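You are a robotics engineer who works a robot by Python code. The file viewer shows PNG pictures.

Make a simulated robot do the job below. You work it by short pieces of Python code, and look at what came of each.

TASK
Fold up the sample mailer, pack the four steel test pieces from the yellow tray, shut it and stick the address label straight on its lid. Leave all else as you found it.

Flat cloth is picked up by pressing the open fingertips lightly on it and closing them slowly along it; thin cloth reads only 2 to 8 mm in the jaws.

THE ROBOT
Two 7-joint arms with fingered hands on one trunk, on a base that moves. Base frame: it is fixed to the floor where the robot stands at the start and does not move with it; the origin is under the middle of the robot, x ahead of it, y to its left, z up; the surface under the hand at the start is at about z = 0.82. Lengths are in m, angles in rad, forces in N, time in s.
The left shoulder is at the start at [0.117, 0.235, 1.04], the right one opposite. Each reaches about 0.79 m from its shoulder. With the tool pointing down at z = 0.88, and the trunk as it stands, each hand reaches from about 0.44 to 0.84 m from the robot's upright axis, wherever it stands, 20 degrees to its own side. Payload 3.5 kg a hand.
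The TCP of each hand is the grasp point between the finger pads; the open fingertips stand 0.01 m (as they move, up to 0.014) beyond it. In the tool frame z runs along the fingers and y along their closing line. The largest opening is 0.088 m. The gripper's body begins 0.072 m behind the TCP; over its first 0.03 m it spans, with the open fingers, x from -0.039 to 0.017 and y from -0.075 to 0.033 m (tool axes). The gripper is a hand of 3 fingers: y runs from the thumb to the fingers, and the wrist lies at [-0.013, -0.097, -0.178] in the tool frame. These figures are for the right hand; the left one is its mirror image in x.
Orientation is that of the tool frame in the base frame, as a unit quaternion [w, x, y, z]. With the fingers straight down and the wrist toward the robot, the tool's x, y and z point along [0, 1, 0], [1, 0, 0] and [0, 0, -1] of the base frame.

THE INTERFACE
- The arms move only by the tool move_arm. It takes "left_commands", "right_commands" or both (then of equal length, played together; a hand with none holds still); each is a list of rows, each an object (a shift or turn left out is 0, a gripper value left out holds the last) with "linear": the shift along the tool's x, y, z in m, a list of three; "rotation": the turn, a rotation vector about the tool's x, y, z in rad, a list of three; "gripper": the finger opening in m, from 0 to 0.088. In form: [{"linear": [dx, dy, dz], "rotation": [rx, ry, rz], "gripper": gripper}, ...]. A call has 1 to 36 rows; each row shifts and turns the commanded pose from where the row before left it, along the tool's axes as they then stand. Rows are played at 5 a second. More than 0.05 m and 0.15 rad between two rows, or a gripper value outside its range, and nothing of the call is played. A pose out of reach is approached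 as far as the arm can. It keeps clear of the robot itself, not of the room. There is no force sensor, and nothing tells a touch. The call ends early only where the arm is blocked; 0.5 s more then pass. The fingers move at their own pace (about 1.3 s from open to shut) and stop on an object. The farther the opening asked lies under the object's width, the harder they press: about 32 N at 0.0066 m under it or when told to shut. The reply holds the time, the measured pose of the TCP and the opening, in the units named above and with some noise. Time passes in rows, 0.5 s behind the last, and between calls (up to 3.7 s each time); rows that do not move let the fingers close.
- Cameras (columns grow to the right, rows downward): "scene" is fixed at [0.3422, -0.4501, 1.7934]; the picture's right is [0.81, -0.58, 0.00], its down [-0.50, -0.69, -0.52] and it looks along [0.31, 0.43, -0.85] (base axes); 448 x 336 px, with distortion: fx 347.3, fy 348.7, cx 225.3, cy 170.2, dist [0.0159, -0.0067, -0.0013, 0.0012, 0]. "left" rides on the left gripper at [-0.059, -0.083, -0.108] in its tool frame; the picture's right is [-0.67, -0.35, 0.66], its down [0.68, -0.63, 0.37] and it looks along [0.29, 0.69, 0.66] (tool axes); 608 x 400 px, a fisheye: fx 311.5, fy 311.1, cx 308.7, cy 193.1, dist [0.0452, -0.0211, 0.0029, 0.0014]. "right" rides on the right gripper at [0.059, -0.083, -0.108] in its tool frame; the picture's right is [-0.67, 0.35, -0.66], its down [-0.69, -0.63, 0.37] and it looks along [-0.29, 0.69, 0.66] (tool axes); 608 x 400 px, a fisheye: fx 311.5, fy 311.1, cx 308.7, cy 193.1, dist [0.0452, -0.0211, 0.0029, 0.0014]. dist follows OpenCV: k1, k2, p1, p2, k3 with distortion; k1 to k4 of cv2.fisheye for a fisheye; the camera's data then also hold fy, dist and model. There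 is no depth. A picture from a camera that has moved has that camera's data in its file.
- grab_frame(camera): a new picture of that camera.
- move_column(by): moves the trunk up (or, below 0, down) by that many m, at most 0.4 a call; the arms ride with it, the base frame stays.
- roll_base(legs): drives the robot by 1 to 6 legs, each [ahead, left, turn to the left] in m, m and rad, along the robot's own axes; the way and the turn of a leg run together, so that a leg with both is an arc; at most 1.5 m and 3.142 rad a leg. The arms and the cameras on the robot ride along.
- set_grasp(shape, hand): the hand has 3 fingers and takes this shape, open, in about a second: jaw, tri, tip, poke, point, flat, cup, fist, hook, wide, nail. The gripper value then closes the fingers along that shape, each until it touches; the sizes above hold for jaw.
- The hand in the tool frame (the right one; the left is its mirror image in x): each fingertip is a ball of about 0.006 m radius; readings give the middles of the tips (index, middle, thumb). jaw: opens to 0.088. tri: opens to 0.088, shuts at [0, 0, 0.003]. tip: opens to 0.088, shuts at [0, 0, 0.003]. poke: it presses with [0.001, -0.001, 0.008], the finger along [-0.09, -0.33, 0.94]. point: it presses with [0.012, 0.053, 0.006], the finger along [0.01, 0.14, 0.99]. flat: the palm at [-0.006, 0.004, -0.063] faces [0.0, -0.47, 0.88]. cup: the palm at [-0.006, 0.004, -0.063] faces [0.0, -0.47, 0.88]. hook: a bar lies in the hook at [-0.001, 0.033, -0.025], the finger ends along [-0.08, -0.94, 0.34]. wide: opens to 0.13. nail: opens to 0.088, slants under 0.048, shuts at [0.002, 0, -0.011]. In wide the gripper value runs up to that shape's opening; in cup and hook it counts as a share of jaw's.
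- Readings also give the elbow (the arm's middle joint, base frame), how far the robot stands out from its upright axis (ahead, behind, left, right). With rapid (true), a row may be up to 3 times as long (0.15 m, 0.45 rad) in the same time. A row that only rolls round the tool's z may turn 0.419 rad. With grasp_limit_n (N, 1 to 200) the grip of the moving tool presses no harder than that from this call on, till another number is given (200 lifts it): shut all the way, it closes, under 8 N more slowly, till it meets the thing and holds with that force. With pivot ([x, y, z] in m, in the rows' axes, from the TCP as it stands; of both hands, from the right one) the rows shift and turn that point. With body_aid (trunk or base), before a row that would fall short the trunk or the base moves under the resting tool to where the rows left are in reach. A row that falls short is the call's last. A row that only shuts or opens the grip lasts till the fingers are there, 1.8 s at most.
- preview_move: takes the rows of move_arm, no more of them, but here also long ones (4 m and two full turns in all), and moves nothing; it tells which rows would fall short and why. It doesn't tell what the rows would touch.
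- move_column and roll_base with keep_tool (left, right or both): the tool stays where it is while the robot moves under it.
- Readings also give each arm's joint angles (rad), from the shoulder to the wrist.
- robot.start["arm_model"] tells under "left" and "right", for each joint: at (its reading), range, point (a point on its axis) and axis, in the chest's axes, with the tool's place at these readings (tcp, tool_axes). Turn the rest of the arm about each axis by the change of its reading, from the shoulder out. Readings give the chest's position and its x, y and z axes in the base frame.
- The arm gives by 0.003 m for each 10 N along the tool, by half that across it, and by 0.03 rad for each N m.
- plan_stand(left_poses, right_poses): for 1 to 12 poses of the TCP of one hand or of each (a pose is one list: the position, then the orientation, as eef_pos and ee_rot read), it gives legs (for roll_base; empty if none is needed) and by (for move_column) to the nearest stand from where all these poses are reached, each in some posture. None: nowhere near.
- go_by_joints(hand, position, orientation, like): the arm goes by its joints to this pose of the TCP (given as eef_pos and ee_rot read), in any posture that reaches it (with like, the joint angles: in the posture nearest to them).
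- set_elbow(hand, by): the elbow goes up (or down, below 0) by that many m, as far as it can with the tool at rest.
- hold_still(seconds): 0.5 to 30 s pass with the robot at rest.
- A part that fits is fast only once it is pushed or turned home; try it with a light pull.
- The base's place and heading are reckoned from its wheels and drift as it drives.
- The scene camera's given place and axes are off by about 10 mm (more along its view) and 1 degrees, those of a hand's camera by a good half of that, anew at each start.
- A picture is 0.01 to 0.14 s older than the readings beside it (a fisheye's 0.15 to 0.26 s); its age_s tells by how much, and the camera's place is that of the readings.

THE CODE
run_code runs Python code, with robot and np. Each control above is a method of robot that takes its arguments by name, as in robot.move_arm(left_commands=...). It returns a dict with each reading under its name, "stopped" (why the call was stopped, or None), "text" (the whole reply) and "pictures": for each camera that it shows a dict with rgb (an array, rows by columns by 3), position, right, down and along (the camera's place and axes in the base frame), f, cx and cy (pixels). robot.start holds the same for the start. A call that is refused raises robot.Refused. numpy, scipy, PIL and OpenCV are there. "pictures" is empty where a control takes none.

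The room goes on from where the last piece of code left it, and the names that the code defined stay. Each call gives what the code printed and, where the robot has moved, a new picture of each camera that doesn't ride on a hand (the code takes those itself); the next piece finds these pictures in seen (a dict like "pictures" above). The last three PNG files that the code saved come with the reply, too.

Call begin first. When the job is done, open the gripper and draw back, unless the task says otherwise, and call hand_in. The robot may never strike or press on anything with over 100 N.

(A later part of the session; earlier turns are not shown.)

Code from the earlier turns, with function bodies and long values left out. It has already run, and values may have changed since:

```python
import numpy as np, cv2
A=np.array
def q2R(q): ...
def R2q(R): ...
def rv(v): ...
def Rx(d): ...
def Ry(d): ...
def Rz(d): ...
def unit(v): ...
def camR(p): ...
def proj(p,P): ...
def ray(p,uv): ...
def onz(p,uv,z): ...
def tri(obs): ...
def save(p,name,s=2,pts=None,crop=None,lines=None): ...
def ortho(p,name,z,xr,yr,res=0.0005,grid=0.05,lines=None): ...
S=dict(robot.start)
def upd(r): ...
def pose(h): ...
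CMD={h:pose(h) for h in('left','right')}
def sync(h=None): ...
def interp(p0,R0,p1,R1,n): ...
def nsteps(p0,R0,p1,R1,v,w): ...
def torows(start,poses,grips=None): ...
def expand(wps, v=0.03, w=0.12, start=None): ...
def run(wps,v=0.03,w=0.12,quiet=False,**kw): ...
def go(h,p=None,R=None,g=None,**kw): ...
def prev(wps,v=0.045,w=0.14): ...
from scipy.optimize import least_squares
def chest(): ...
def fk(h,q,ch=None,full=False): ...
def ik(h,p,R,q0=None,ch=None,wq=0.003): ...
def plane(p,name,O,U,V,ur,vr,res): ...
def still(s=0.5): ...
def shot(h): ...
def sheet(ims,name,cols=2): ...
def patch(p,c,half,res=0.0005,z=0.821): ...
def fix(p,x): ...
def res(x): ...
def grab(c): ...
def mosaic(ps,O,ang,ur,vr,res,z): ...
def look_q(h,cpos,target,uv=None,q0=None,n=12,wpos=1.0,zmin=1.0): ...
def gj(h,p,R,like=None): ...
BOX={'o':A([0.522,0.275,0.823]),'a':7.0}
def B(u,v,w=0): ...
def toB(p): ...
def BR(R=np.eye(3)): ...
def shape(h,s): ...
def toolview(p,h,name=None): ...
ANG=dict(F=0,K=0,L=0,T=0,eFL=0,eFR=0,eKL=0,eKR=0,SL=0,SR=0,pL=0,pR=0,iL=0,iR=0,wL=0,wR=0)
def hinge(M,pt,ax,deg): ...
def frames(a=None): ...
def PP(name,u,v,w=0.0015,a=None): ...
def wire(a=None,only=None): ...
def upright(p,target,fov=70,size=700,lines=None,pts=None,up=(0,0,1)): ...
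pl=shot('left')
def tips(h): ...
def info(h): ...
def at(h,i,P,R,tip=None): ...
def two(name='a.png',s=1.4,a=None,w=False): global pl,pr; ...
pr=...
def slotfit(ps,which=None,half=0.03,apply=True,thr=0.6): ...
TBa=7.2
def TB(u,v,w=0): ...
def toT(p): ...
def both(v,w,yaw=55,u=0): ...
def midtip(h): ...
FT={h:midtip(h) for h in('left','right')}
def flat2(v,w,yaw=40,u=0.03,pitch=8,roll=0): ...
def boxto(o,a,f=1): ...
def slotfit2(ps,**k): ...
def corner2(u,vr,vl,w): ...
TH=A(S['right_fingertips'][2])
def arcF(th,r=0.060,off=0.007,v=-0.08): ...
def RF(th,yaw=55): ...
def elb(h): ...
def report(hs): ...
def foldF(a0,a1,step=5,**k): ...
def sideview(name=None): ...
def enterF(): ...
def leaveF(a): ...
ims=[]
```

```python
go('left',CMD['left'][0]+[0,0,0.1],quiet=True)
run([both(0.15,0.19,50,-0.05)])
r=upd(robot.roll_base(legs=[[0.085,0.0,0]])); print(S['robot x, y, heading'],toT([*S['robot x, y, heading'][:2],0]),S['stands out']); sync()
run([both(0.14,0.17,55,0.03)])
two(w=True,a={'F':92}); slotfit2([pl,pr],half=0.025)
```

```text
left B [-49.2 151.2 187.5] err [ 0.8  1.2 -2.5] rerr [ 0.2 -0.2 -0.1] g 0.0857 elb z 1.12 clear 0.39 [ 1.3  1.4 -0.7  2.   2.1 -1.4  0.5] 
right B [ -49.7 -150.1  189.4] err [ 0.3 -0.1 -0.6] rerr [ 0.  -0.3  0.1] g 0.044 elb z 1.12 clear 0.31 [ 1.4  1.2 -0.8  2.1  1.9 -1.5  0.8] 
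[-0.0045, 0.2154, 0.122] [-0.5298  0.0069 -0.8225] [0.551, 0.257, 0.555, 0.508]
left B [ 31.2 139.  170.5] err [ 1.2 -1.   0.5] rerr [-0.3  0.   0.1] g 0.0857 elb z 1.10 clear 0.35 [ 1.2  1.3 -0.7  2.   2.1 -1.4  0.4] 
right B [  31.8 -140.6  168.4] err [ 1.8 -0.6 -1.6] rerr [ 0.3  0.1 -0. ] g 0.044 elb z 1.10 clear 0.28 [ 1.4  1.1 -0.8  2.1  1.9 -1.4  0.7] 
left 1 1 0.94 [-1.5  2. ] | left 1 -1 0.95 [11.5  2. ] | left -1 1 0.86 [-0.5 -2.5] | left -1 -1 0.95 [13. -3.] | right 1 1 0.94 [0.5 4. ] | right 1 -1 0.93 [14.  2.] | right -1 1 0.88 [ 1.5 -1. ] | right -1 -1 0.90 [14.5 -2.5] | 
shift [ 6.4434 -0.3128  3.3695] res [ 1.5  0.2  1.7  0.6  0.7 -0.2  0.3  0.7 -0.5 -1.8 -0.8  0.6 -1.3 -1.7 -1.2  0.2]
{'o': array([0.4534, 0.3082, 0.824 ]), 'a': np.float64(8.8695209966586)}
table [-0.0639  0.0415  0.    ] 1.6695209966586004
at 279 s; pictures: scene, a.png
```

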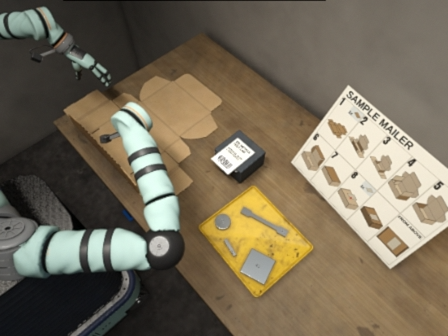

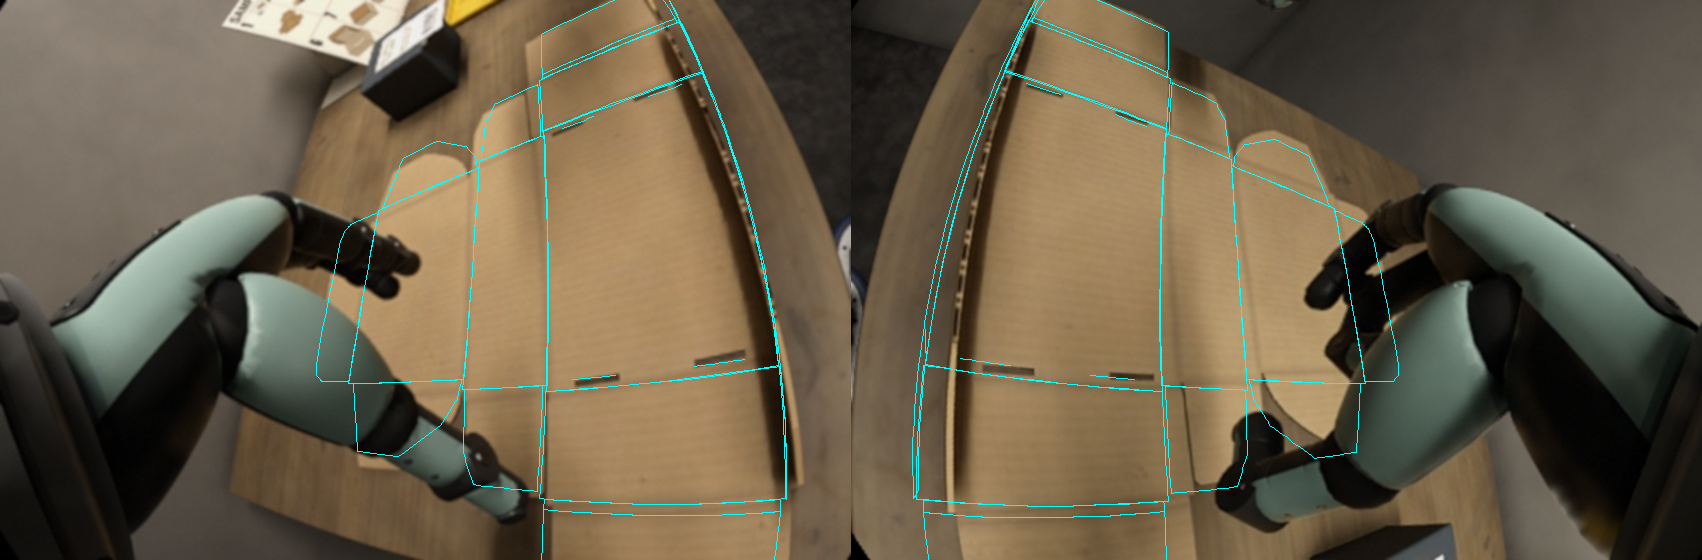

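```python
ANG['F']=92
shape('right','jaw'); shape('left','flat')
run([{'right':(None,None,0.04),'left':(None,None,0.088)}]); still(0.5)
FT['left']=midtip('left'); print(S['left_fingertips'])
def RK(th): return BR(Rz(np.interp(th,[0,40,100],[-55,-70,-85]))@Ry(np.interp(th,[0,40,100],[-12,-5,0])))
def arcK(th,r=0.168,v=0.148,off=0.010): return PP('K',0.0775+r,v,-off,{'K':th})
wpL=[{'left':at('left',0,(0.22,0.20,0.06),RK(0),FT['left'])},{'left':at('left',0,(0.22,0.20,0.009),RK(0),FT['left'])},{'left':at('left',0,(0.245,0.148,0.009),RK(0),FT['left'])}]
arc=[{'left':at('left',0,arcK(t),RK(t),FT['left'])} for t in range(10,111,10)]
prev(wpL+arc)
wpR=[{'right':(B(-0.0775,-0.045,0.12),BR())},{'right':(B(-0.0775,-0.045,0.058),BR())},{'right':(B(-0.095,-0.045,0.055),BR(Ry(-12)))}]
prev(wpR)
```

```text
right jaw [[0.0041, 0.0489, 0.0026], [-0.0085, 0.0452, 0.0037], [0.0014, -0.0502, 0.0022]] 0.085
left flat [[-0.0098, 0.0786, -0.018], [0.0101, 0.0847, -0.0117], [-0.0409, 0.0427, -0.0365]] 0.0806
left B [ 32.  137.1 170.7] err [ 0.2 -1.5  0.7] rerr [-0.3  0.   0.1] g 0.0002 elb z 1.10 clear 0.35 [ 1.2  1.3 -0.7  2.   2.1 -1.4  0.4] 
right B [  15.9 -141.4  169.7] err [ 0.6 -0.6 -0.3] rerr [ 0.4  0.  -0. ] g 0.0406 elb z 1.10 clear 0.28 [ 1.4  1.1 -0.8  2.1  1.9 -1.4  0.7] 
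[[-0.0098, 0.0812, -0.02], [0.0097, 0.0886, -0.0166], [-0.0343, 0.0472, -0.0395]]
21 rows: every row is in reach
left fingertips at the last pose, as now bent (base frame): [[0.451, 0.46, 0.988], [0.472, 0.457, 0.984], [0.42, 0.487, 1.008]]
11 rows: right hand would fall short: row 11 (row 11: joint 7 at its end (1 is at the shoulder); short by 0.004 m and 0.035 rad; another posture of the arm reaches the last pose; with body_aid the robot looks for a place from which the rows are in reach)
right fingertips at the last pose, as now bent (base frame): [[0.393, 0.258, 0.88], [0.395, 0.244, 0.88], [0.343, 0.246, 0.87]]
at 284 s; pictures: scene
```

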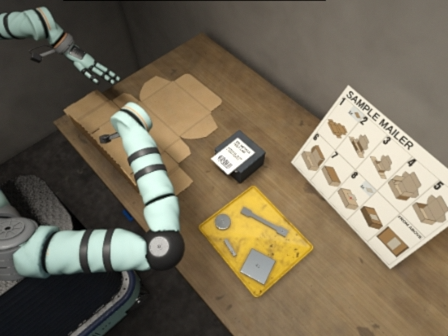

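```python
RP=BR(Rx(25))
wpR=[{'right':(B(-0.076,-0.065,0.11),RP)},{'right':(B(-0.076,-0.045,0.058),RP)},{'right':(B(-0.095,-0.045,0.055),BR(Ry(-10)@Rx(25)))}]
r=prev(wpR)
if 'every row' in r['text']:
    run(wpR[:1]); run(wpL[:1]); two(w=True)
```

```text
12 rows: every row is in reach
right fingertips at the last pose, as now bent (base frame): [[0.392, 0.259, 0.881], [0.395, 0.247, 0.876], [0.343, 0.246, 0.871]]
right B [-74.3 -66.  109.8] err [ 1.7 -1.  -0.2] rerr [ 0.4 -0.3 -0. ] g 0.0406 elb z 1.06 clear 0.23 [ 1.3  0.9 -1.1  2.5  1.3 -1.8  2.5] 
left B [176.  264.5  24.7] err [ 1.4 -0.5  0.3] rerr [-0.1 -0.  -0. ] g 0.0002 elb z 1.00 clear 0.25 [ 0.9  1.  -0.5  1.2  2.1 -1.2 -0.6]
at 289 s; pictures: scene, a.png
```

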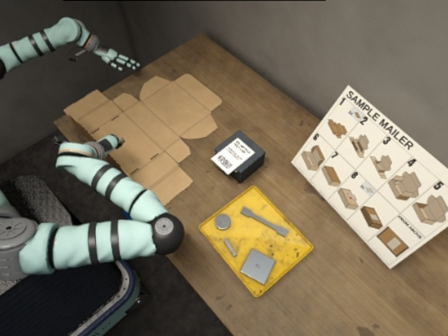

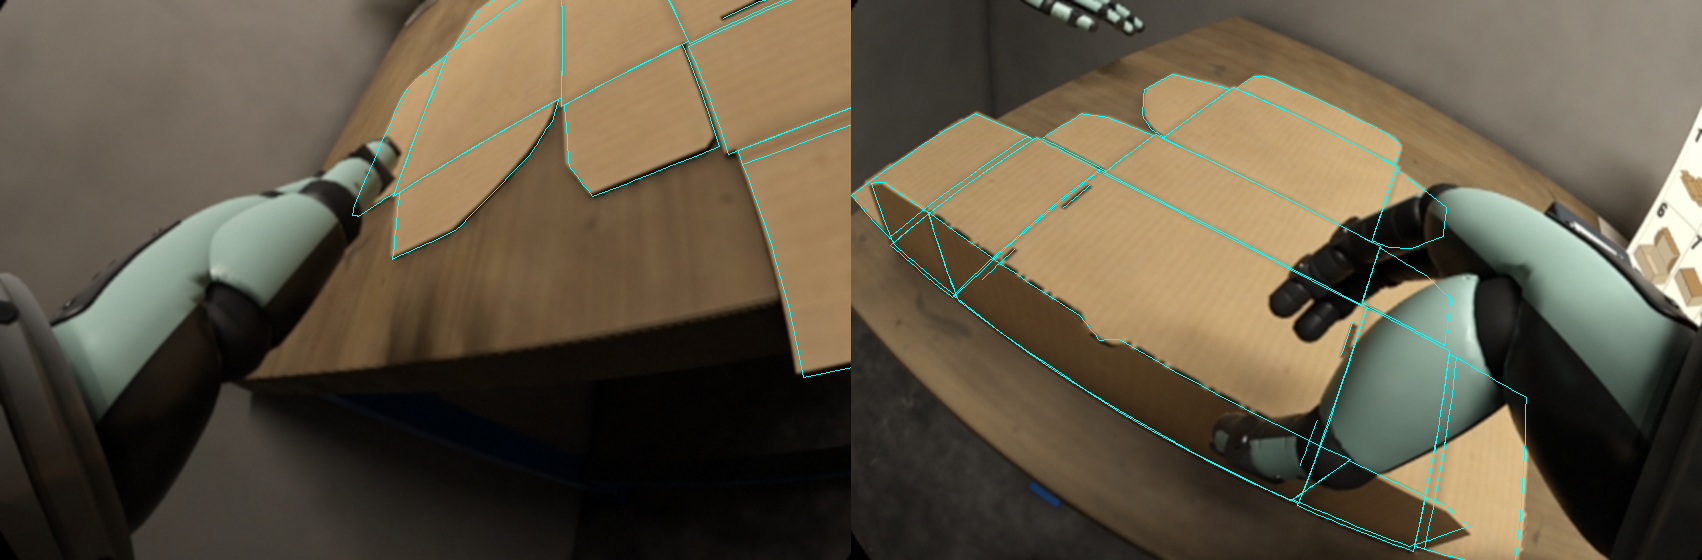

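```python
run(wpR[1:2],v=0.015); go('right',g=0.0,grasp_limit_n=15); info('right')
def about(h,pt,axis,deg,start=None,n=None,shift=(0,0,0)):
    p,R=start or CMD[h]; n=n or max(1,int(abs(deg)/3)); ax=Rz(BOX['a'])@unit(axis); c=B(*pt); sh=Rz(BOX['a'])@A(shift,float)
    return [{h:(c+rv(ax*np.radians(deg)*i/n)@(p-c)+sh*min(1,2*i/n),rv(ax*np.radians(deg)*i/n)@R)} for i in range(1,n+1)]
G0=CMD['right']
run(about('right',(-0.0775,0,0),(0,1,0),-13,shift=(0,0,-0.001))); info('right')
two(w=True); save(upright(pl,B(0.24,0.15,0.01),50),'b.png',1,lines=wire())
```

```text
right B [-74.9 -44.7  57.4] err [ 1.1  0.3 -0.6] rerr [ 0.2 -0.1  0.1] g 0.0406 elb z 1.01 clear 0.19 [ 1.2  0.8 -1.2  2.4  1.1 -1.8  2.5] 
right B [-75.  -44.4  57. ] err [ 1.   0.6 -1. ] rerr [ 0.2 -0.1  0.1] g 0.0001 elb z 1.01 clear 0.19 [ 1.2  0.8 -1.2  2.4  1.1 -1.8  2.5] 
right tcp [-75.  -44.4  57. ] cmd [-76. -45.  58.] tips [[-70.2, -39.1, 57.1], [-69.2, -51.2, 50.8], [-82.6, -43.5, 54.7]] g 0.0001
right B [-89.9 -44.4  56.1] err [-0.8  0.6  0.2] rerr [0.  0.2 0.1] g 0.0002 elb z 0.82 clear 0.14 [ 0.5  0.3 -0.8  2.5  0.6 -2.   1.8] 
right tcp [-89.9 -44.4  56.1] cmd [-89.1 -45.   55.9] tips [[-87.9, -38.6, 56.1], [-83.1, -51.6, 49.8], [-95.2, -43.2, 52.6]] g 0.0002
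at 295 s; pictures: scene, a.png, b.png
```

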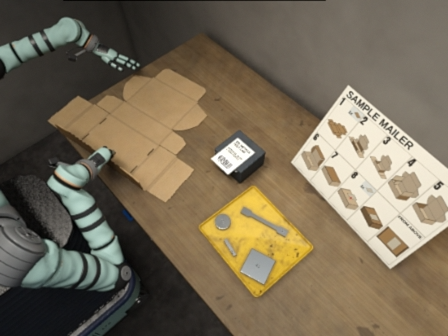

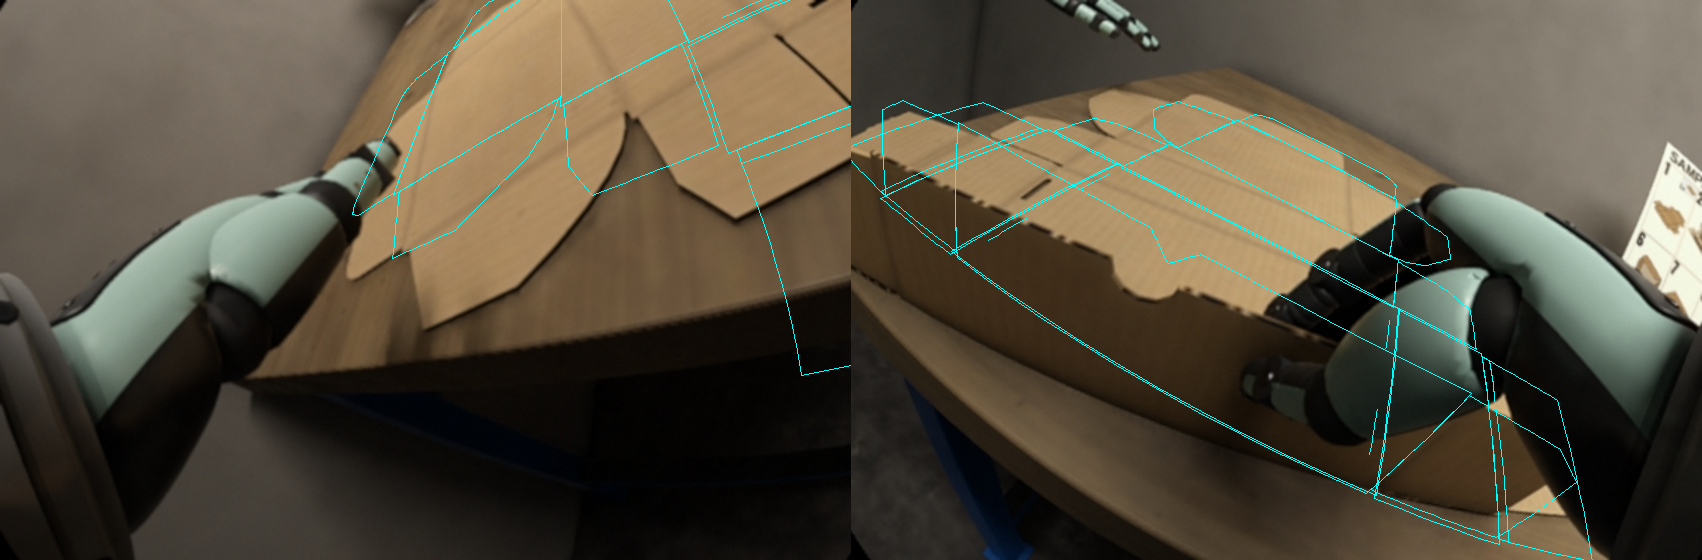

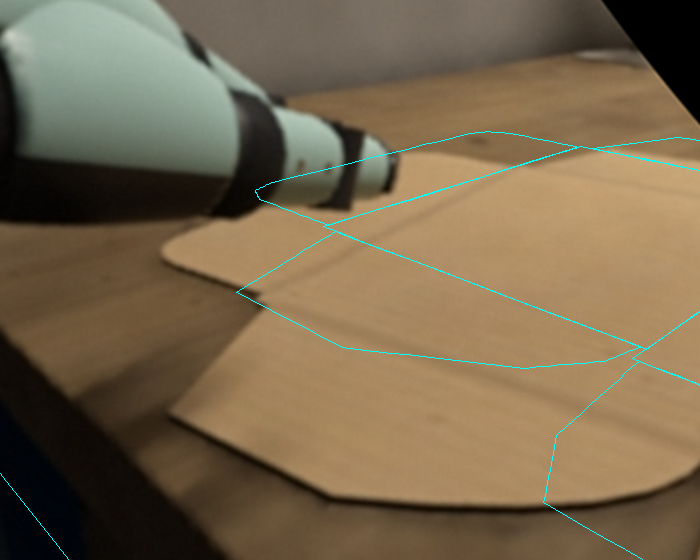

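```python
def fitpts(obs,free=(),pose_=True,apply=True):
    # obs: (pic, panel, (u,v[,w]), pixel)
    o0,a0=BOX['o'].copy(),BOX['a']; k=3 if pose_ else 0
    def f(x):
        o=o0+(Rz(a0)@A([x[0],x[1],0])/1000 if pose_ else 0); a=a0+(x[2] if pose_ else 0)
        an={n:ANG[n]+x[k+i] for i,n in enumerate(free)}; T=frames(an); r=[]
        for p,pan,uv,px in obs:
            P=(T[pan]@A([uv[0],uv[1],uv[2] if len(uv)>2 else 0.003,1.]))[:3]
            r+=list(proj(p,o+Rz(a)@P)-px)
        return np.r_[r,x*0.003]
    s_=least_squares(f,np.zeros(k+len(free)),loss='soft_l1',f_scale=1.5); x=s_.x
    print('fit',np.round(x,1),'res',np.round(s_.fun[:2*len(obs)],1))
    if apply:
        if pose_: BOX['o']=o0+Rz(a0)@A([x[0],x[1],0])/1000; BOX['a']=a0+x[2]
        for i,n in enumerate(free): ANG[n]+=x[k+i]
        print('table',toT(BOX['o']),round(BOX['a']-TBa,1),{n:round(ANG[n],1) for n in free})
def px(x,y,s=1.4,off=0): return (A([x-off,y])+.5)/s-.5
fitpts([(pl,'wL',(.274,.174),px(428,329)),(pl,'wL',(.155,.107),px(628,115)),(pl,'eKL',(.135,.189),px(680,185)),(pl,'eKL',(.081,.188),px(738,219)),(pl,'wL',(.218,.174),px(519,285))])
sheet([save(p,None,1.4,lines=wire()) for p in(pl,pr)],'a.png')
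print([toT(B(*x)) for x in [(.274,.174),(.218,.174),(-.0775,.119),(-.0775,-.119)]])
print('table left edge',toT(onz(pl,px(250,379),0.8225)),toT(onz(pl,px(600,335),0.8225)))
```

```text
fit [ 25.5 -17.1  17.4] res [-14.9   0.5 -36.1  -1.    0.7   2.7  46.1 -82.1 -17.6  -7. ]
table [-0.0379  0.0251  0.    ] 19.1 {}
[array([0.1642, 0.2791, 0.    ]), array([0.1113, 0.2608, 0.    ]), array([-0.1501,  0.1123,  0.    ]), array([-0.0723, -0.1127,  0.    ])]
table left edge [0.3989 0.2988 0.    ] [0.0601 0.2952 0.    ]
at 295 s; pictures: a.png
```

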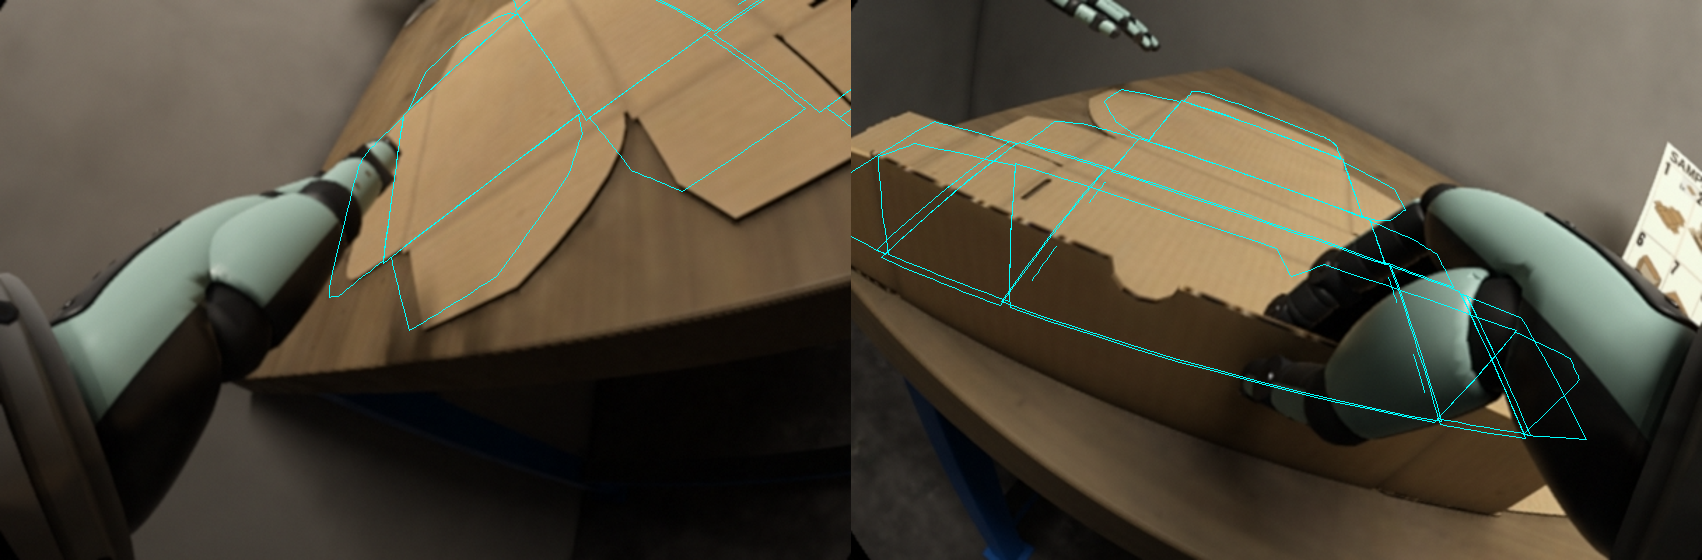

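```python
fitpts([(pl,'wL',(.274,.174),px(428,328)),(pl,'wL',(.155,.107),px(628,113)),(pl,'eKL',(.147,.165),px(680,184)),(pl,'eKL',(.135,.189),px(738,217)),(pl,'wL',(.218,.174),px(519,285)),(pl,'base',(.08,.117),px(778,37)),(pr,'base',(.0413,.112),px(1037,189,off=851)),(pr,'F',(-.141,0,0),px(1150,298,off=851))],free=['F'])
sheet([save(p,None,1.4,lines=wire()) for p in(pl,pr)],'a.png')
print([toT(B(*x)) for x in [(.274,.174),(.218,.174),(-.0775,.119),(-.0775,-.119)]])
```

```text
fit [-31.1  39.9  -6.5  -2.8] res [-2.1  2.3 -2.5 -2.7  1.3 -0.4 -0.1 -0.1  2.2  0.2 -1.8 -2.4  2.1  0.2 -1.4 -0.6]
table [-0.0804  0.0526  0.    ] 12.5 {'F': np.float64(89.2)}
[array([0.1493, 0.282 , 0.    ]), array([0.0947, 0.2698, 0.    ]), array([-0.1818,  0.152 ,  0.    ]), array([-0.1302, -0.0803,  0.    ])]
at 295 s; pictures: a.png
```

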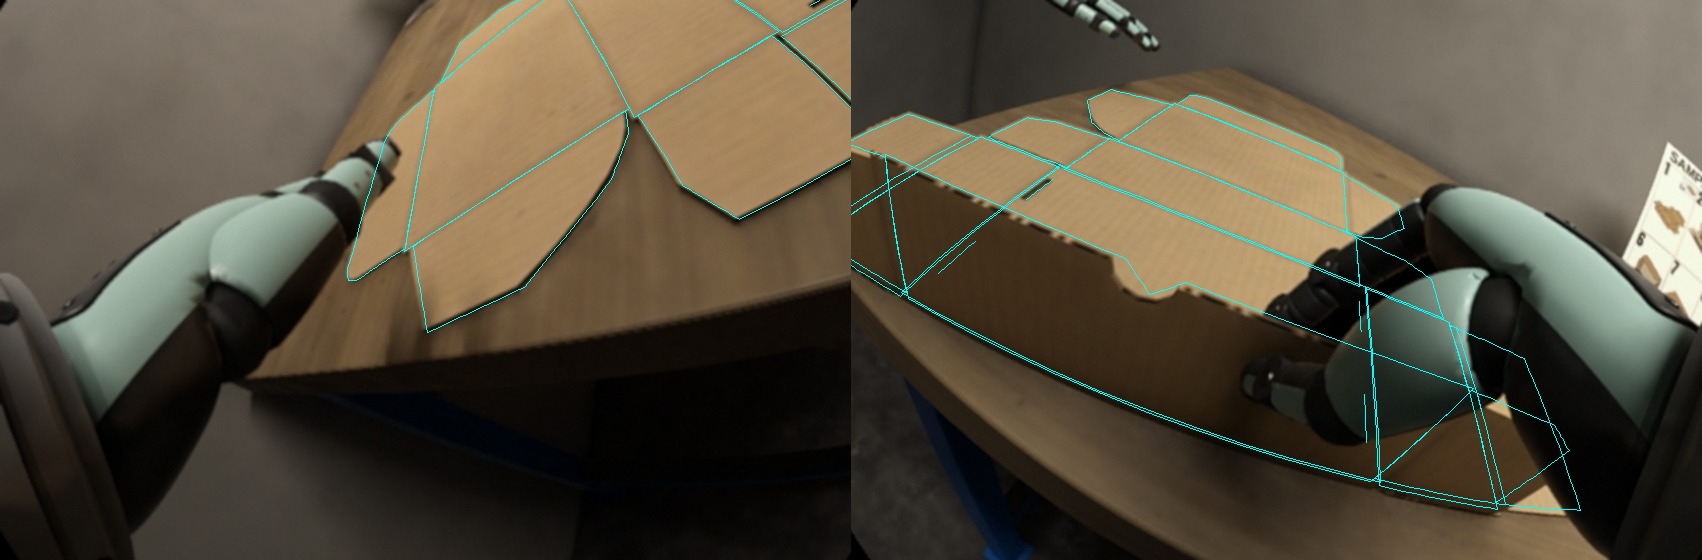

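```python
go('left',CMD['left'][0]+[0,0,0.04],quiet=True)
d=Rz(TBa)@A([0.03,0.055,0])
go('right',CMD['right'][0]+d+[0,0,0.001],v=0.008)
BOX['o']=BOX['o']+d
go('right',g=0.04)
two(w=True)
```

```text
right B [-40.1   4.8  56.5] err [ 1.  -0.6 -0.4] rerr [ 0.1  0.1 -0.1] g 0.0 elb z 0.83 clear 0.11 [ 0.6  0.2 -0.8  2.3  0.6 -2.   1.8] 
right B [-81.3 -42.4  56.6] err [ 1.  -0.6 -0.3] rerr [ 0.2 -0.  -0. ] g 0.0391 elb z 0.83 clear 0.11 [ 0.6  0.2 -0.8  2.3  0.6 -2.   1.8] LOW ELBOW!
at 301 s; pictures: scene, a.png
```

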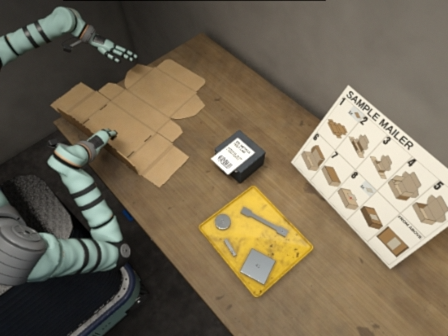

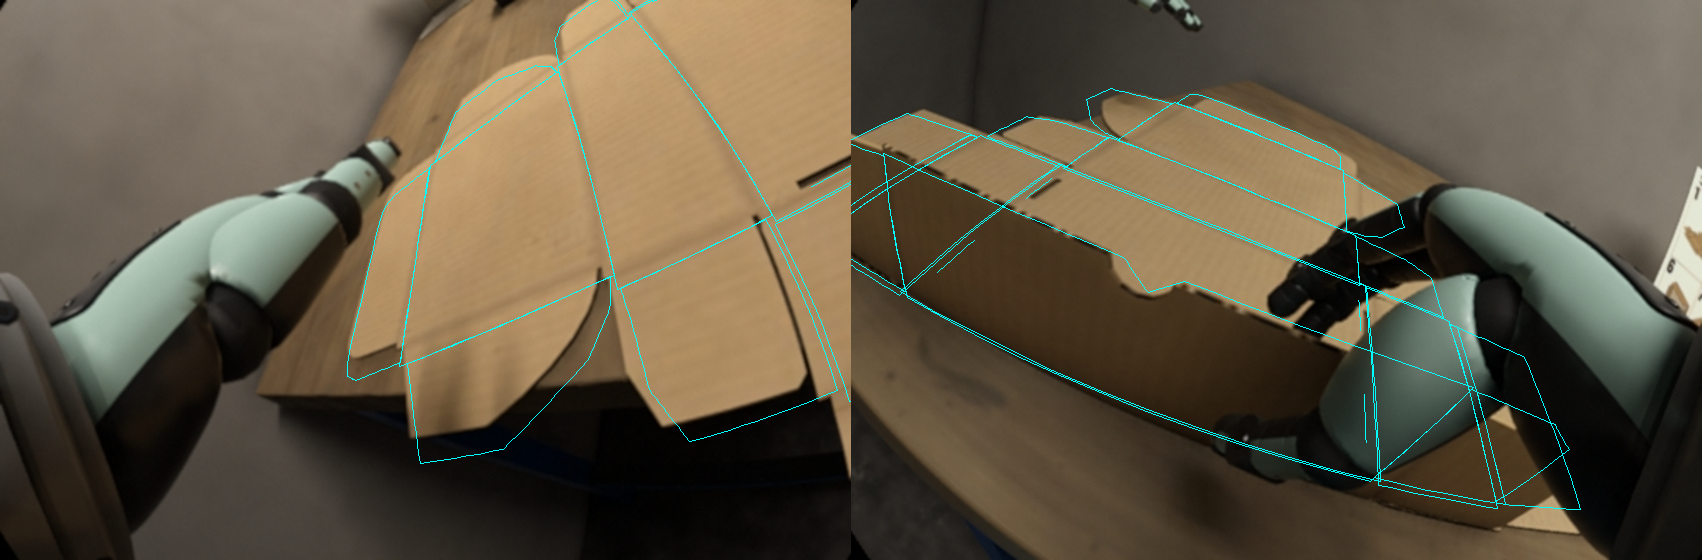

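```python
fitpts([(pl,'wL',(.274,.174),px(411,438)),(pl,'wL',(.154,.104),px(599,268)),(pl,'eKL',(.135,.189),px(663,426)),(pl,'wL',(.218,.174),px(489,425)),(pl,'base',(.08,.115),px(757,217)),(pr,'base',(.0413,.112),px(1045,189,off=851)),(pr,'F',(-.141,0,0),px(1148,297,off=851))],free=['F'])
print([toT(B(*x)) for x in [(.274,.174),(.218,.174),(-.0775,.119),(-.0775,-.119)]])
for i in range(3):
    if elb('right')>0.085: go('right',CMD['right'][0]+[0,0,0.025],v=0.012)
print(toT(S['right_elbow']))
```

```text
fit [ 0.8 -2.9 -2.2 -0.8] res [ 0.5  2.4 -0.4 -5.4  0.7 -0.7  0.5  2.  -4.3 -3.6  2.9 -1.1 -1.8 -0.8]
table [-0.049  0.105  0.   ] 10.3 {'F': np.float64(88.4)}
[array([0.1894, 0.3253, 0.    ]), array([0.1343, 0.3152, 0.    ]), array([-0.1465,  0.2082,  0.    ]), array([-0.1039, -0.026 ,  0.    ])]
right B [-79.2 -42.8  82.1] err [ 2.4 -0.6  0.2] rerr [ 0.2 -0.  -0. ] g 0.039 elb z 0.84 clear 0.09 [ 0.7  0.2 -0.8  2.3  0.7 -2.1  1.9] LOW ELBOW!
right B [-80.5 -42.3 106.1] err [ 1.1 -0.1 -0.8] rerr [ 0.2 -0.  -0. ] g 0.039 elb z 0.86 clear 0.07 [ 0.8  0.2 -0.8  2.4  0.8 -2.3  2. ] LOW ELBOW!
[-0.2606 -0.2437  0.0346]
at 303 s; pictures: scene
```

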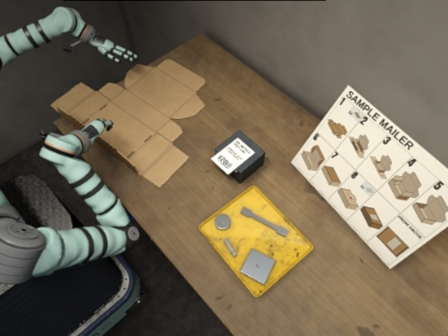

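```python
r=upd(robot.roll_base(legs=[[-0.04,0.0,0]])); sync(); report(['right'])
go('right',CMD['right'][0]+[0,0,0.05],v=0.015)
r=upd(robot.set_elbow(hand='right',by=0.2)); report(['right'])
go('right',B(-0.03,-0.12,0.17),BR(Rz(45)))
r=upd(robot.roll_base(legs=[[0.045,0.05,0]])); print(toT([*S['robot x, y, heading'][:2],0]),S['robot x, y, heading']); sync()
go('right',B(0.0,-0.13,0.17),BR(Rz(50)),g=0.088)
go('left',B(0.02,0.15,0.17),BR(Rz(-55)))
two(w=True); slotfit2([pl,pr],half=0.02)
```

```text
right B [-120.   -35.3  106. ] err [0. 0. 0.] rerr [0. 0. 0.] g 0.039 elb z 0.86 clear 0.11 [ 0.8  0.2 -0.8  2.4  0.8 -2.3  2. ] 
right B [-119.4  -35.6  157.2] err [ 0.7 -0.2  1.2] rerr [0.  0.1 0.1] g 0.039 elb z 0.88 clear 0.10 [ 0.9  0.1 -0.7  2.4  1.1 -2.6  2.2] LOW ELBOW!
right B [-119.5  -35.9  157.3] err [ 0.5 -0.6  1.3] rerr [-0.1 -0.1 -0.1] g 0.039 elb z 1.09 clear 0.27 [ 1.6  0.7 -1.2  2.4  1.3 -2.   2.7] 
right B [ -29.7 -120.4  171.8] err [ 0.3 -0.4  1.8] rerr [0.4 0.1 0.2] g 0.039 elb z 1.11 clear 0.29 [ 1.6  0.9 -1.   1.9  1.8 -1.4  0.7] 
[-0.5204  0.0521 -0.8225] [-0.0008, 0.2615, 0.116]
right B [  -0.9 -130.4  168.1] err [-0.9 -0.4 -1.9] rerr [ 0.   0.1 -0.2] g 0.0823 elb z 1.11 clear 0.29 [ 1.5  1.1 -0.9  2.   1.9 -1.3  0.6] 
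left B [ 17.1 148.9 168.4] err [-2.9 -1.1 -1.6] rerr [-0.  -0.3 -0.1] g 0.0002 elb z 1.12 clear 0.41 [ 1.2  1.5 -0.7  2.2  1.9 -1.3  0.6] 
left 1 1 0.95 [0.  2.5] | left 1 -1 0.95 [-4.   1.5] | left -1 1 0.90 [0.  3.5] | left -1 -1 0.98 [-3.5  2.5] | right 1 1 0.96 [1.5 7. ] | right 1 -1 0.95 [-2.5  4. ] | right -1 1 0.87 [1.5 8. ] | right -1 -1 0.96 [-2.5  5.5] | 
shift [-1.4294  3.7192 -0.9776] res [ 0.7  0.7  0.9  1.8  0.7  1.2  0.4  2.2 -0.8 -3.8 -0.6 -0.7 -0.8 -3.3 -0.6 -0.8]
{'o': array([0.4578, 0.3761, 0.824 ]), 'a': np.float64(16.53824049245287)}
table [-0.0511  0.1084  0.    ] 9.338240492452872
at 315 s; pictures: scene, a.png
```

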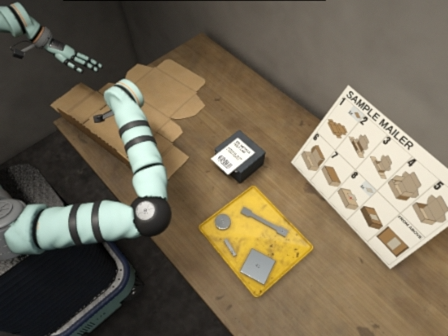

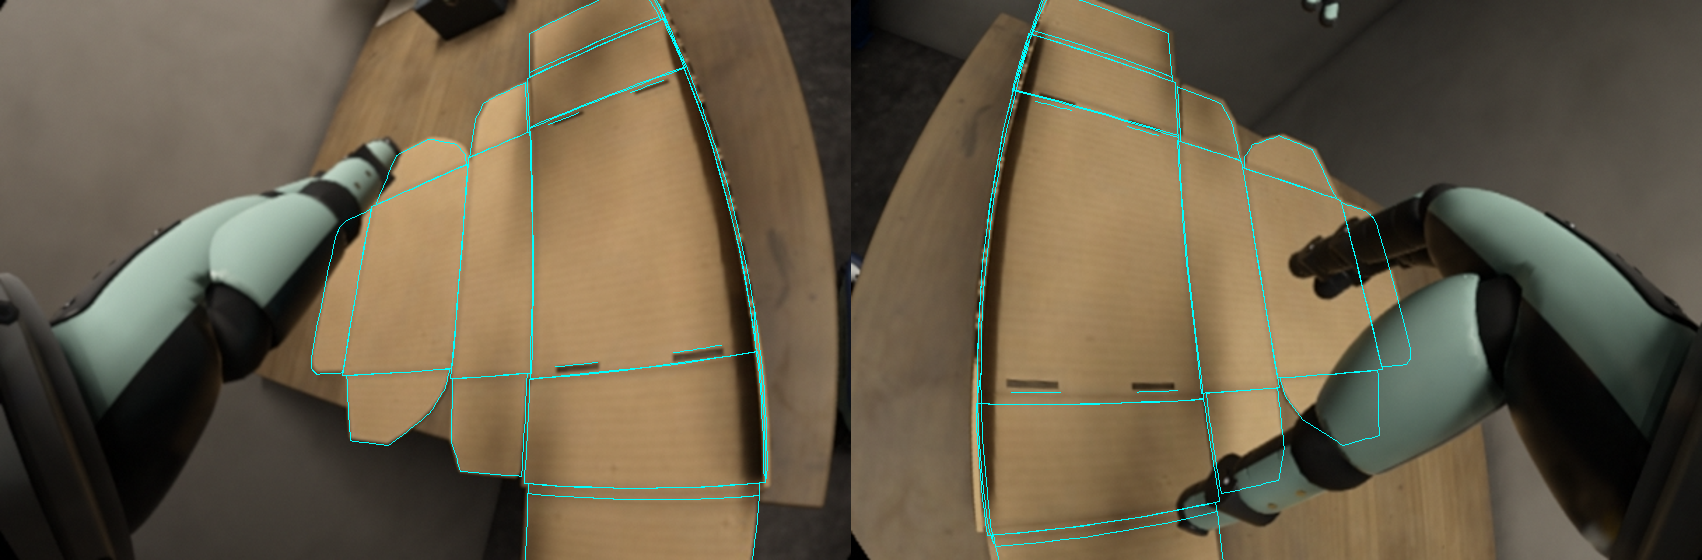

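```python
print('edge',toB(onz(pl,px(262,378),0.8225)),toB(onz(pl,px(338,405),0.8225)),toB(onz(pl,px(440,440),0.8225)),toB(onz(pl,px(825,505),0.8225)), toT(onz(pl,px(825,505),0.8225)))
RH=BR(Rz(55))
run([{'right':(B(-0.012,0.02,0.12),RH)},{'right':(B(-0.012,0.02,0.016),RH)}],v=0.02,quiet=True)
go('right',B(-0.012,0.02,0.0035),v=0.004); info('right')
FT['left']=midtip('left')
def RK(th): return BR(Rz(np.interp(th,[0,40,100],[-60,-72,-85]))@Ry(np.interp(th,[0,40,100],[-15,-8,0])))
def arcK(th,r=0.168,off=0.011): return PP('K',0.0775+r,np.interp(th,[0,8,20],[0.161,0.158,0.148]),-off,{'K':th})
wpL=[{'left':at('left',0,(0.225,0.20,0.06),RK(0),FT['left'])},{'left':at('left',0,(0.225,0.20,-0.012),RK(0),FT['left'])},{'left':at('left',0,(0.245,0.162,-0.012),RK(0),FT['left'])}]
arc=[{'left':at('left',0,arcK(t),RK(t),FT['left'])} for t in range(0,111,10)]
r=prev(wpL+arc)
```

```text
edge [0.4986 0.1102 0.    ] [0.3047 0.1394 0.    ] [0.1585 0.1645 0.    ] [-0.1155  0.2046  0.    ] [-0.1983  0.2915  0.    ]
right B [-10.6  21.5   8.8] err [1.4 1.5 5.3] rerr [ 0.9 -0.6 -0.3] g 0.0816 elb z 1.01 clear 0.18 [ 1.4  0.6 -1.2  1.8  1.3 -1.2  0.7] 
right tcp [-10.6  21.5   8.8] cmd [-12.   20.    3.5] tips [[13.3, 63.3, 6.7], [25.6, 57.4, 6.8], [-39.7, -19.4, 6.6]] g 0.0816
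21 rows: every row is in reach
left fingertips at the last pose, as now bent (base frame): [[0.434, 0.526, 0.987], [0.456, 0.526, 0.983], [0.4, 0.549, 1.007]]
at 321 s; pictures: scene
```

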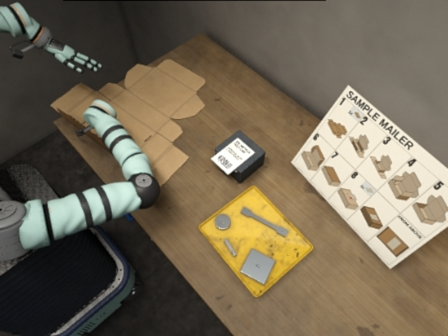

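```python
run(wpL[:1]); run(wpL[1:],v=0.01); info('left')
def foldK(a0,a1,step=4,**k):
    ts=np.linspace(a0,a1,max(2,int(abs(a1-a0)/step)+1))
    return run([{'left':at('left',0,arcK(t),RK(t),FT['left'])} for t in ts],**k)
two('a.png',w=True)
foldK(0,30,3); info('left'); info('right'); two('b.png',w=True,a={'K':30})
```

```text
left B [186.1 266.   20.3] err [-0.4 -0.9 -0. ] rerr [-0.2  0.2 -0. ] g 0.0002 elb z 1.00 clear 0.30 [ 0.8  1.1 -0.5  1.2  2.2 -1.1 -0.7] 
left B [204.8 228.  -52.6] err [-1.6 -1.  -0.9] rerr [-0.2  0.2 -0. ] g 0.0805 elb z 0.96 clear 0.24 [ 0.9  0.9 -0.5  1.   2.1 -1.1 -0.8] 
left tcp [204.8 228.  -52.6] cmd [206.4 228.9 -51.7] tips [[231.7, 160.5, -12.8], [254.0, 162.5, -13.7], [193.0, 180.3, -2.0]] g 0.0805
left B [200.1 222.5  40.7] err [-0.4 -0.7 -1.6] rerr [ 0.1 -0.2  0.2] g 0.0001 elb z 1.01 clear 0.28 [ 1.   1.  -0.6  1.1  2.2 -1.3 -0.6] 
left tcp [200.1 222.5  40.7] cmd [200.4 223.2  42.3] tips [[218.1, 149.9, 70.1], [239.2, 145.0, 73.9], [182.3, 172.9, 87.5]] g 0.0001
right tcp [-11.   20.8   9.4] cmd [-12.   20.    3.5] tips [[12.8, 62.7, 7.3], [25.0, 56.6, 7.4], [-37.8, -16.2, 7.0]] g 0.0766
at 335 s; pictures: scene, a.png, b.png
```

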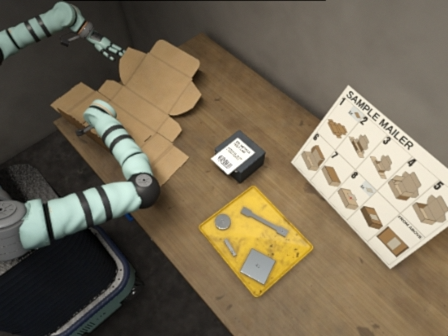

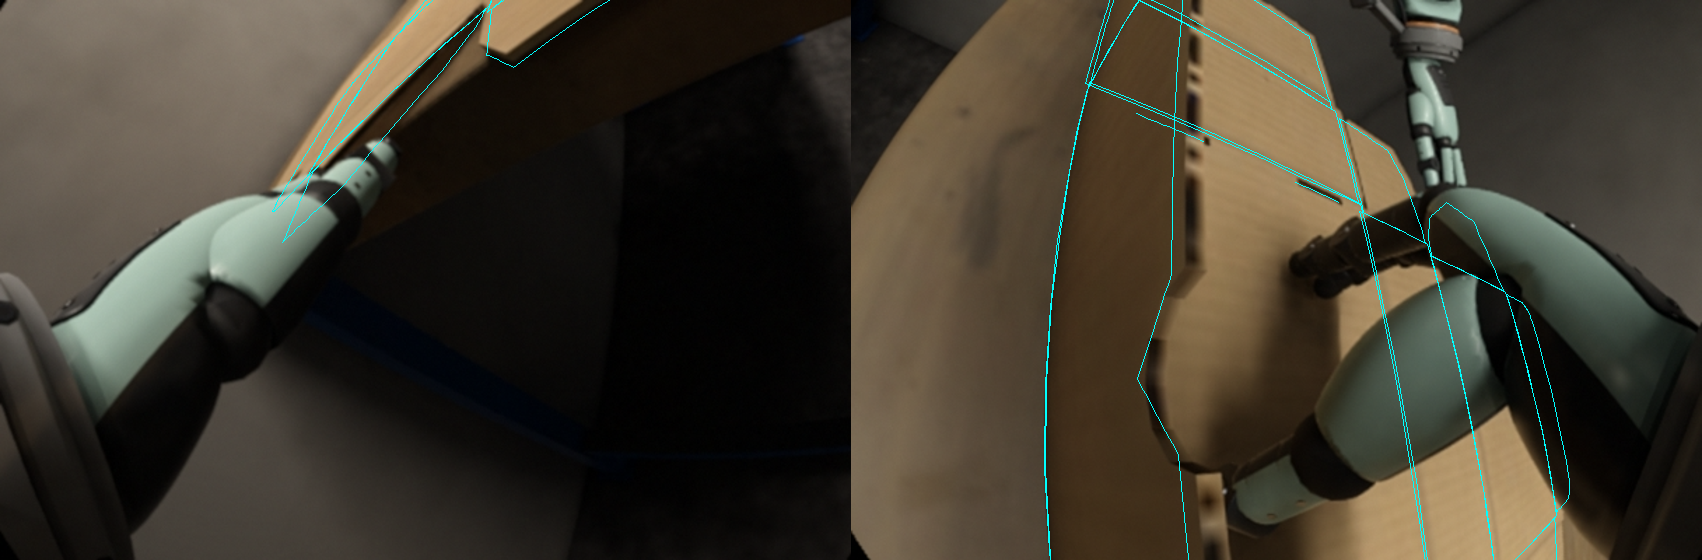

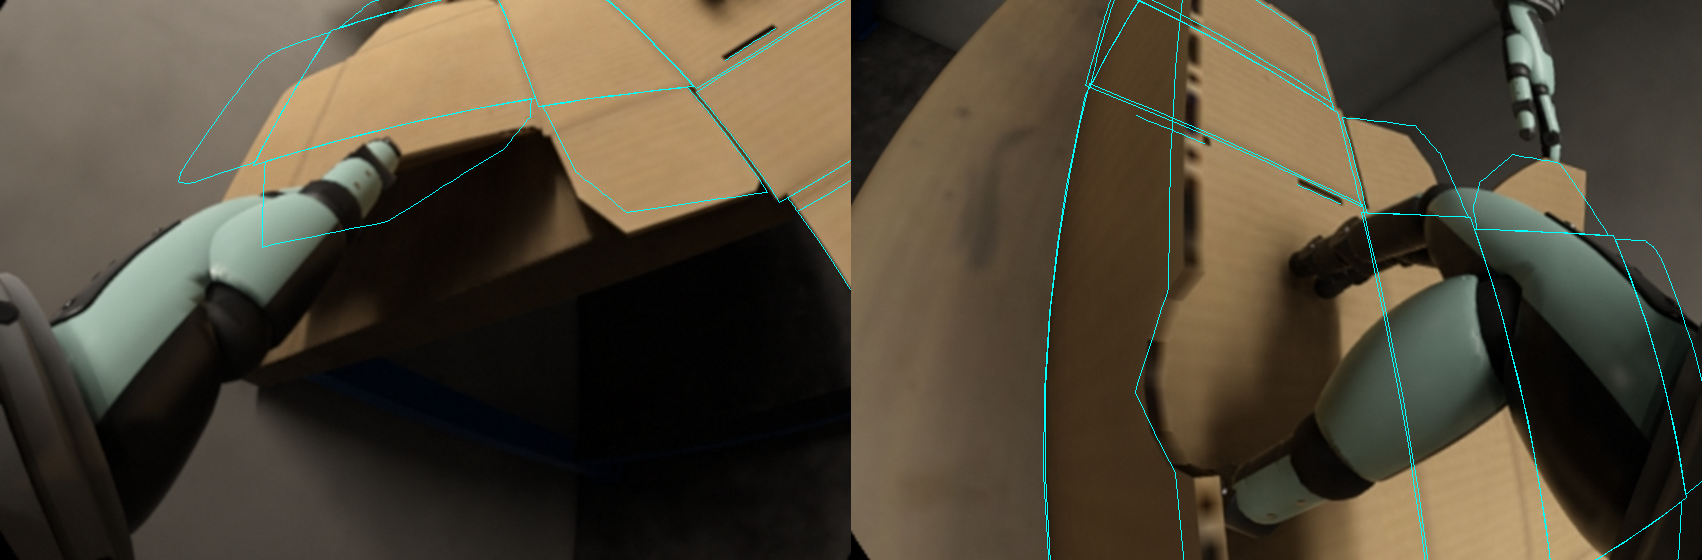

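```python
def RK2(th): return BR(Ry(-min(th,100))@Rz(np.interp(th,[20,50,100],[-65,-80,-105]))@Ry(-33))
def arcK2(th,v=0.095,r=0.15,off=0.007): return PP('K',0.0775+r,v,-off,{'K':th})
wp=[{'left':at('left',0,arcK2(20,0.14),RK2(20),FT['left'])},{'left':at('left',0,arcK2(20),RK2(20),FT['left'])}]
arc=[{'left':at('left',0,arcK2(t),RK2(t),FT['left'])} for t in range(30,111,10)]
r=prev(wp+arc)
q=A(S['left_joint angles'])
for x in wp+arc:
    q,e=ik('left',*x['left'],q); pts=fk('left',q,full=True)[2]; print(np.round(q,1),'%.3f'%e,'elbow',toT(pts[3]),'wrist',toT(pts[5]))
```

```text
23 rows: every row is in reach
left fingertips at the last pose, as now bent (base frame): [[0.461, 0.483, 0.96], [0.463, 0.469, 0.975], [0.454, 0.526, 0.947]]
[ 0.7  0.7 -0.1  1.   2.3 -1.1 -1.5] 0.000 elbow [-0.2692  0.4485  0.0794] wrist [0.0138 0.4863 0.047 ]
[ 0.7  0.6 -0.2  1.1  2.2 -1.  -1.5] 0.000 elbow [-0.265  0.434  0.072] wrist [0.0211 0.4419 0.0469]
[ 0.8  0.6 -0.1  1.   2.3 -1.1 -1.6] 0.000 elbow [-0.2582  0.433   0.0774] wrist [0.0283 0.4502 0.0644]
[ 0.8  0.6 -0.1  1.1  2.3 -1.2 -1.7] 0.000 elbow [-0.2554  0.4361  0.0823] wrist [0.0312 0.4559 0.0862]
[ 0.8  0.6 -0.   1.2  2.3 -1.2 -1.8] 0.000 elbow [-0.2574  0.4424  0.0854] wrist [0.0283 0.4589 0.1111]
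[ 0.7  0.7 -0.   1.3  2.3 -1.3 -1.9] 0.000 elbow [-0.2639  0.451   0.0863] wrist [0.0187 0.459  0.1375]
[ 0.7  0.7  0.   1.4  2.3 -1.3 -2. ] 0.000 elbow [-0.2746  0.4607  0.0851] wrist [0.0017 0.456  0.1635]
[ 0.6  0.7  0.1  1.6  2.2 -1.3 -2. ] 0.000 elbow [-0.2892  0.4703  0.0817] wrist [-0.0226  0.4499  0.1869]
[ 0.6  0.7  0.1  1.7  2.1 -1.2 -2.1] 0.000 elbow [-0.3073  0.4783  0.0758] wrist [-0.0538  0.4409  0.2057]
[ 0.5  0.7  0.1  1.9  2.  -1.2 -2.1] 0.000 elbow [-0.3292  0.4832  0.0667] wrist [-0.0909  0.4291  0.2179]
[ 0.4  0.7  0.2  2.   2.  -1.2 -2.1] 0.000 elbow [-0.351   0.4865  0.0588] wrist [-0.1163  0.425   0.2125]
at 336 s; pictures: scene
```

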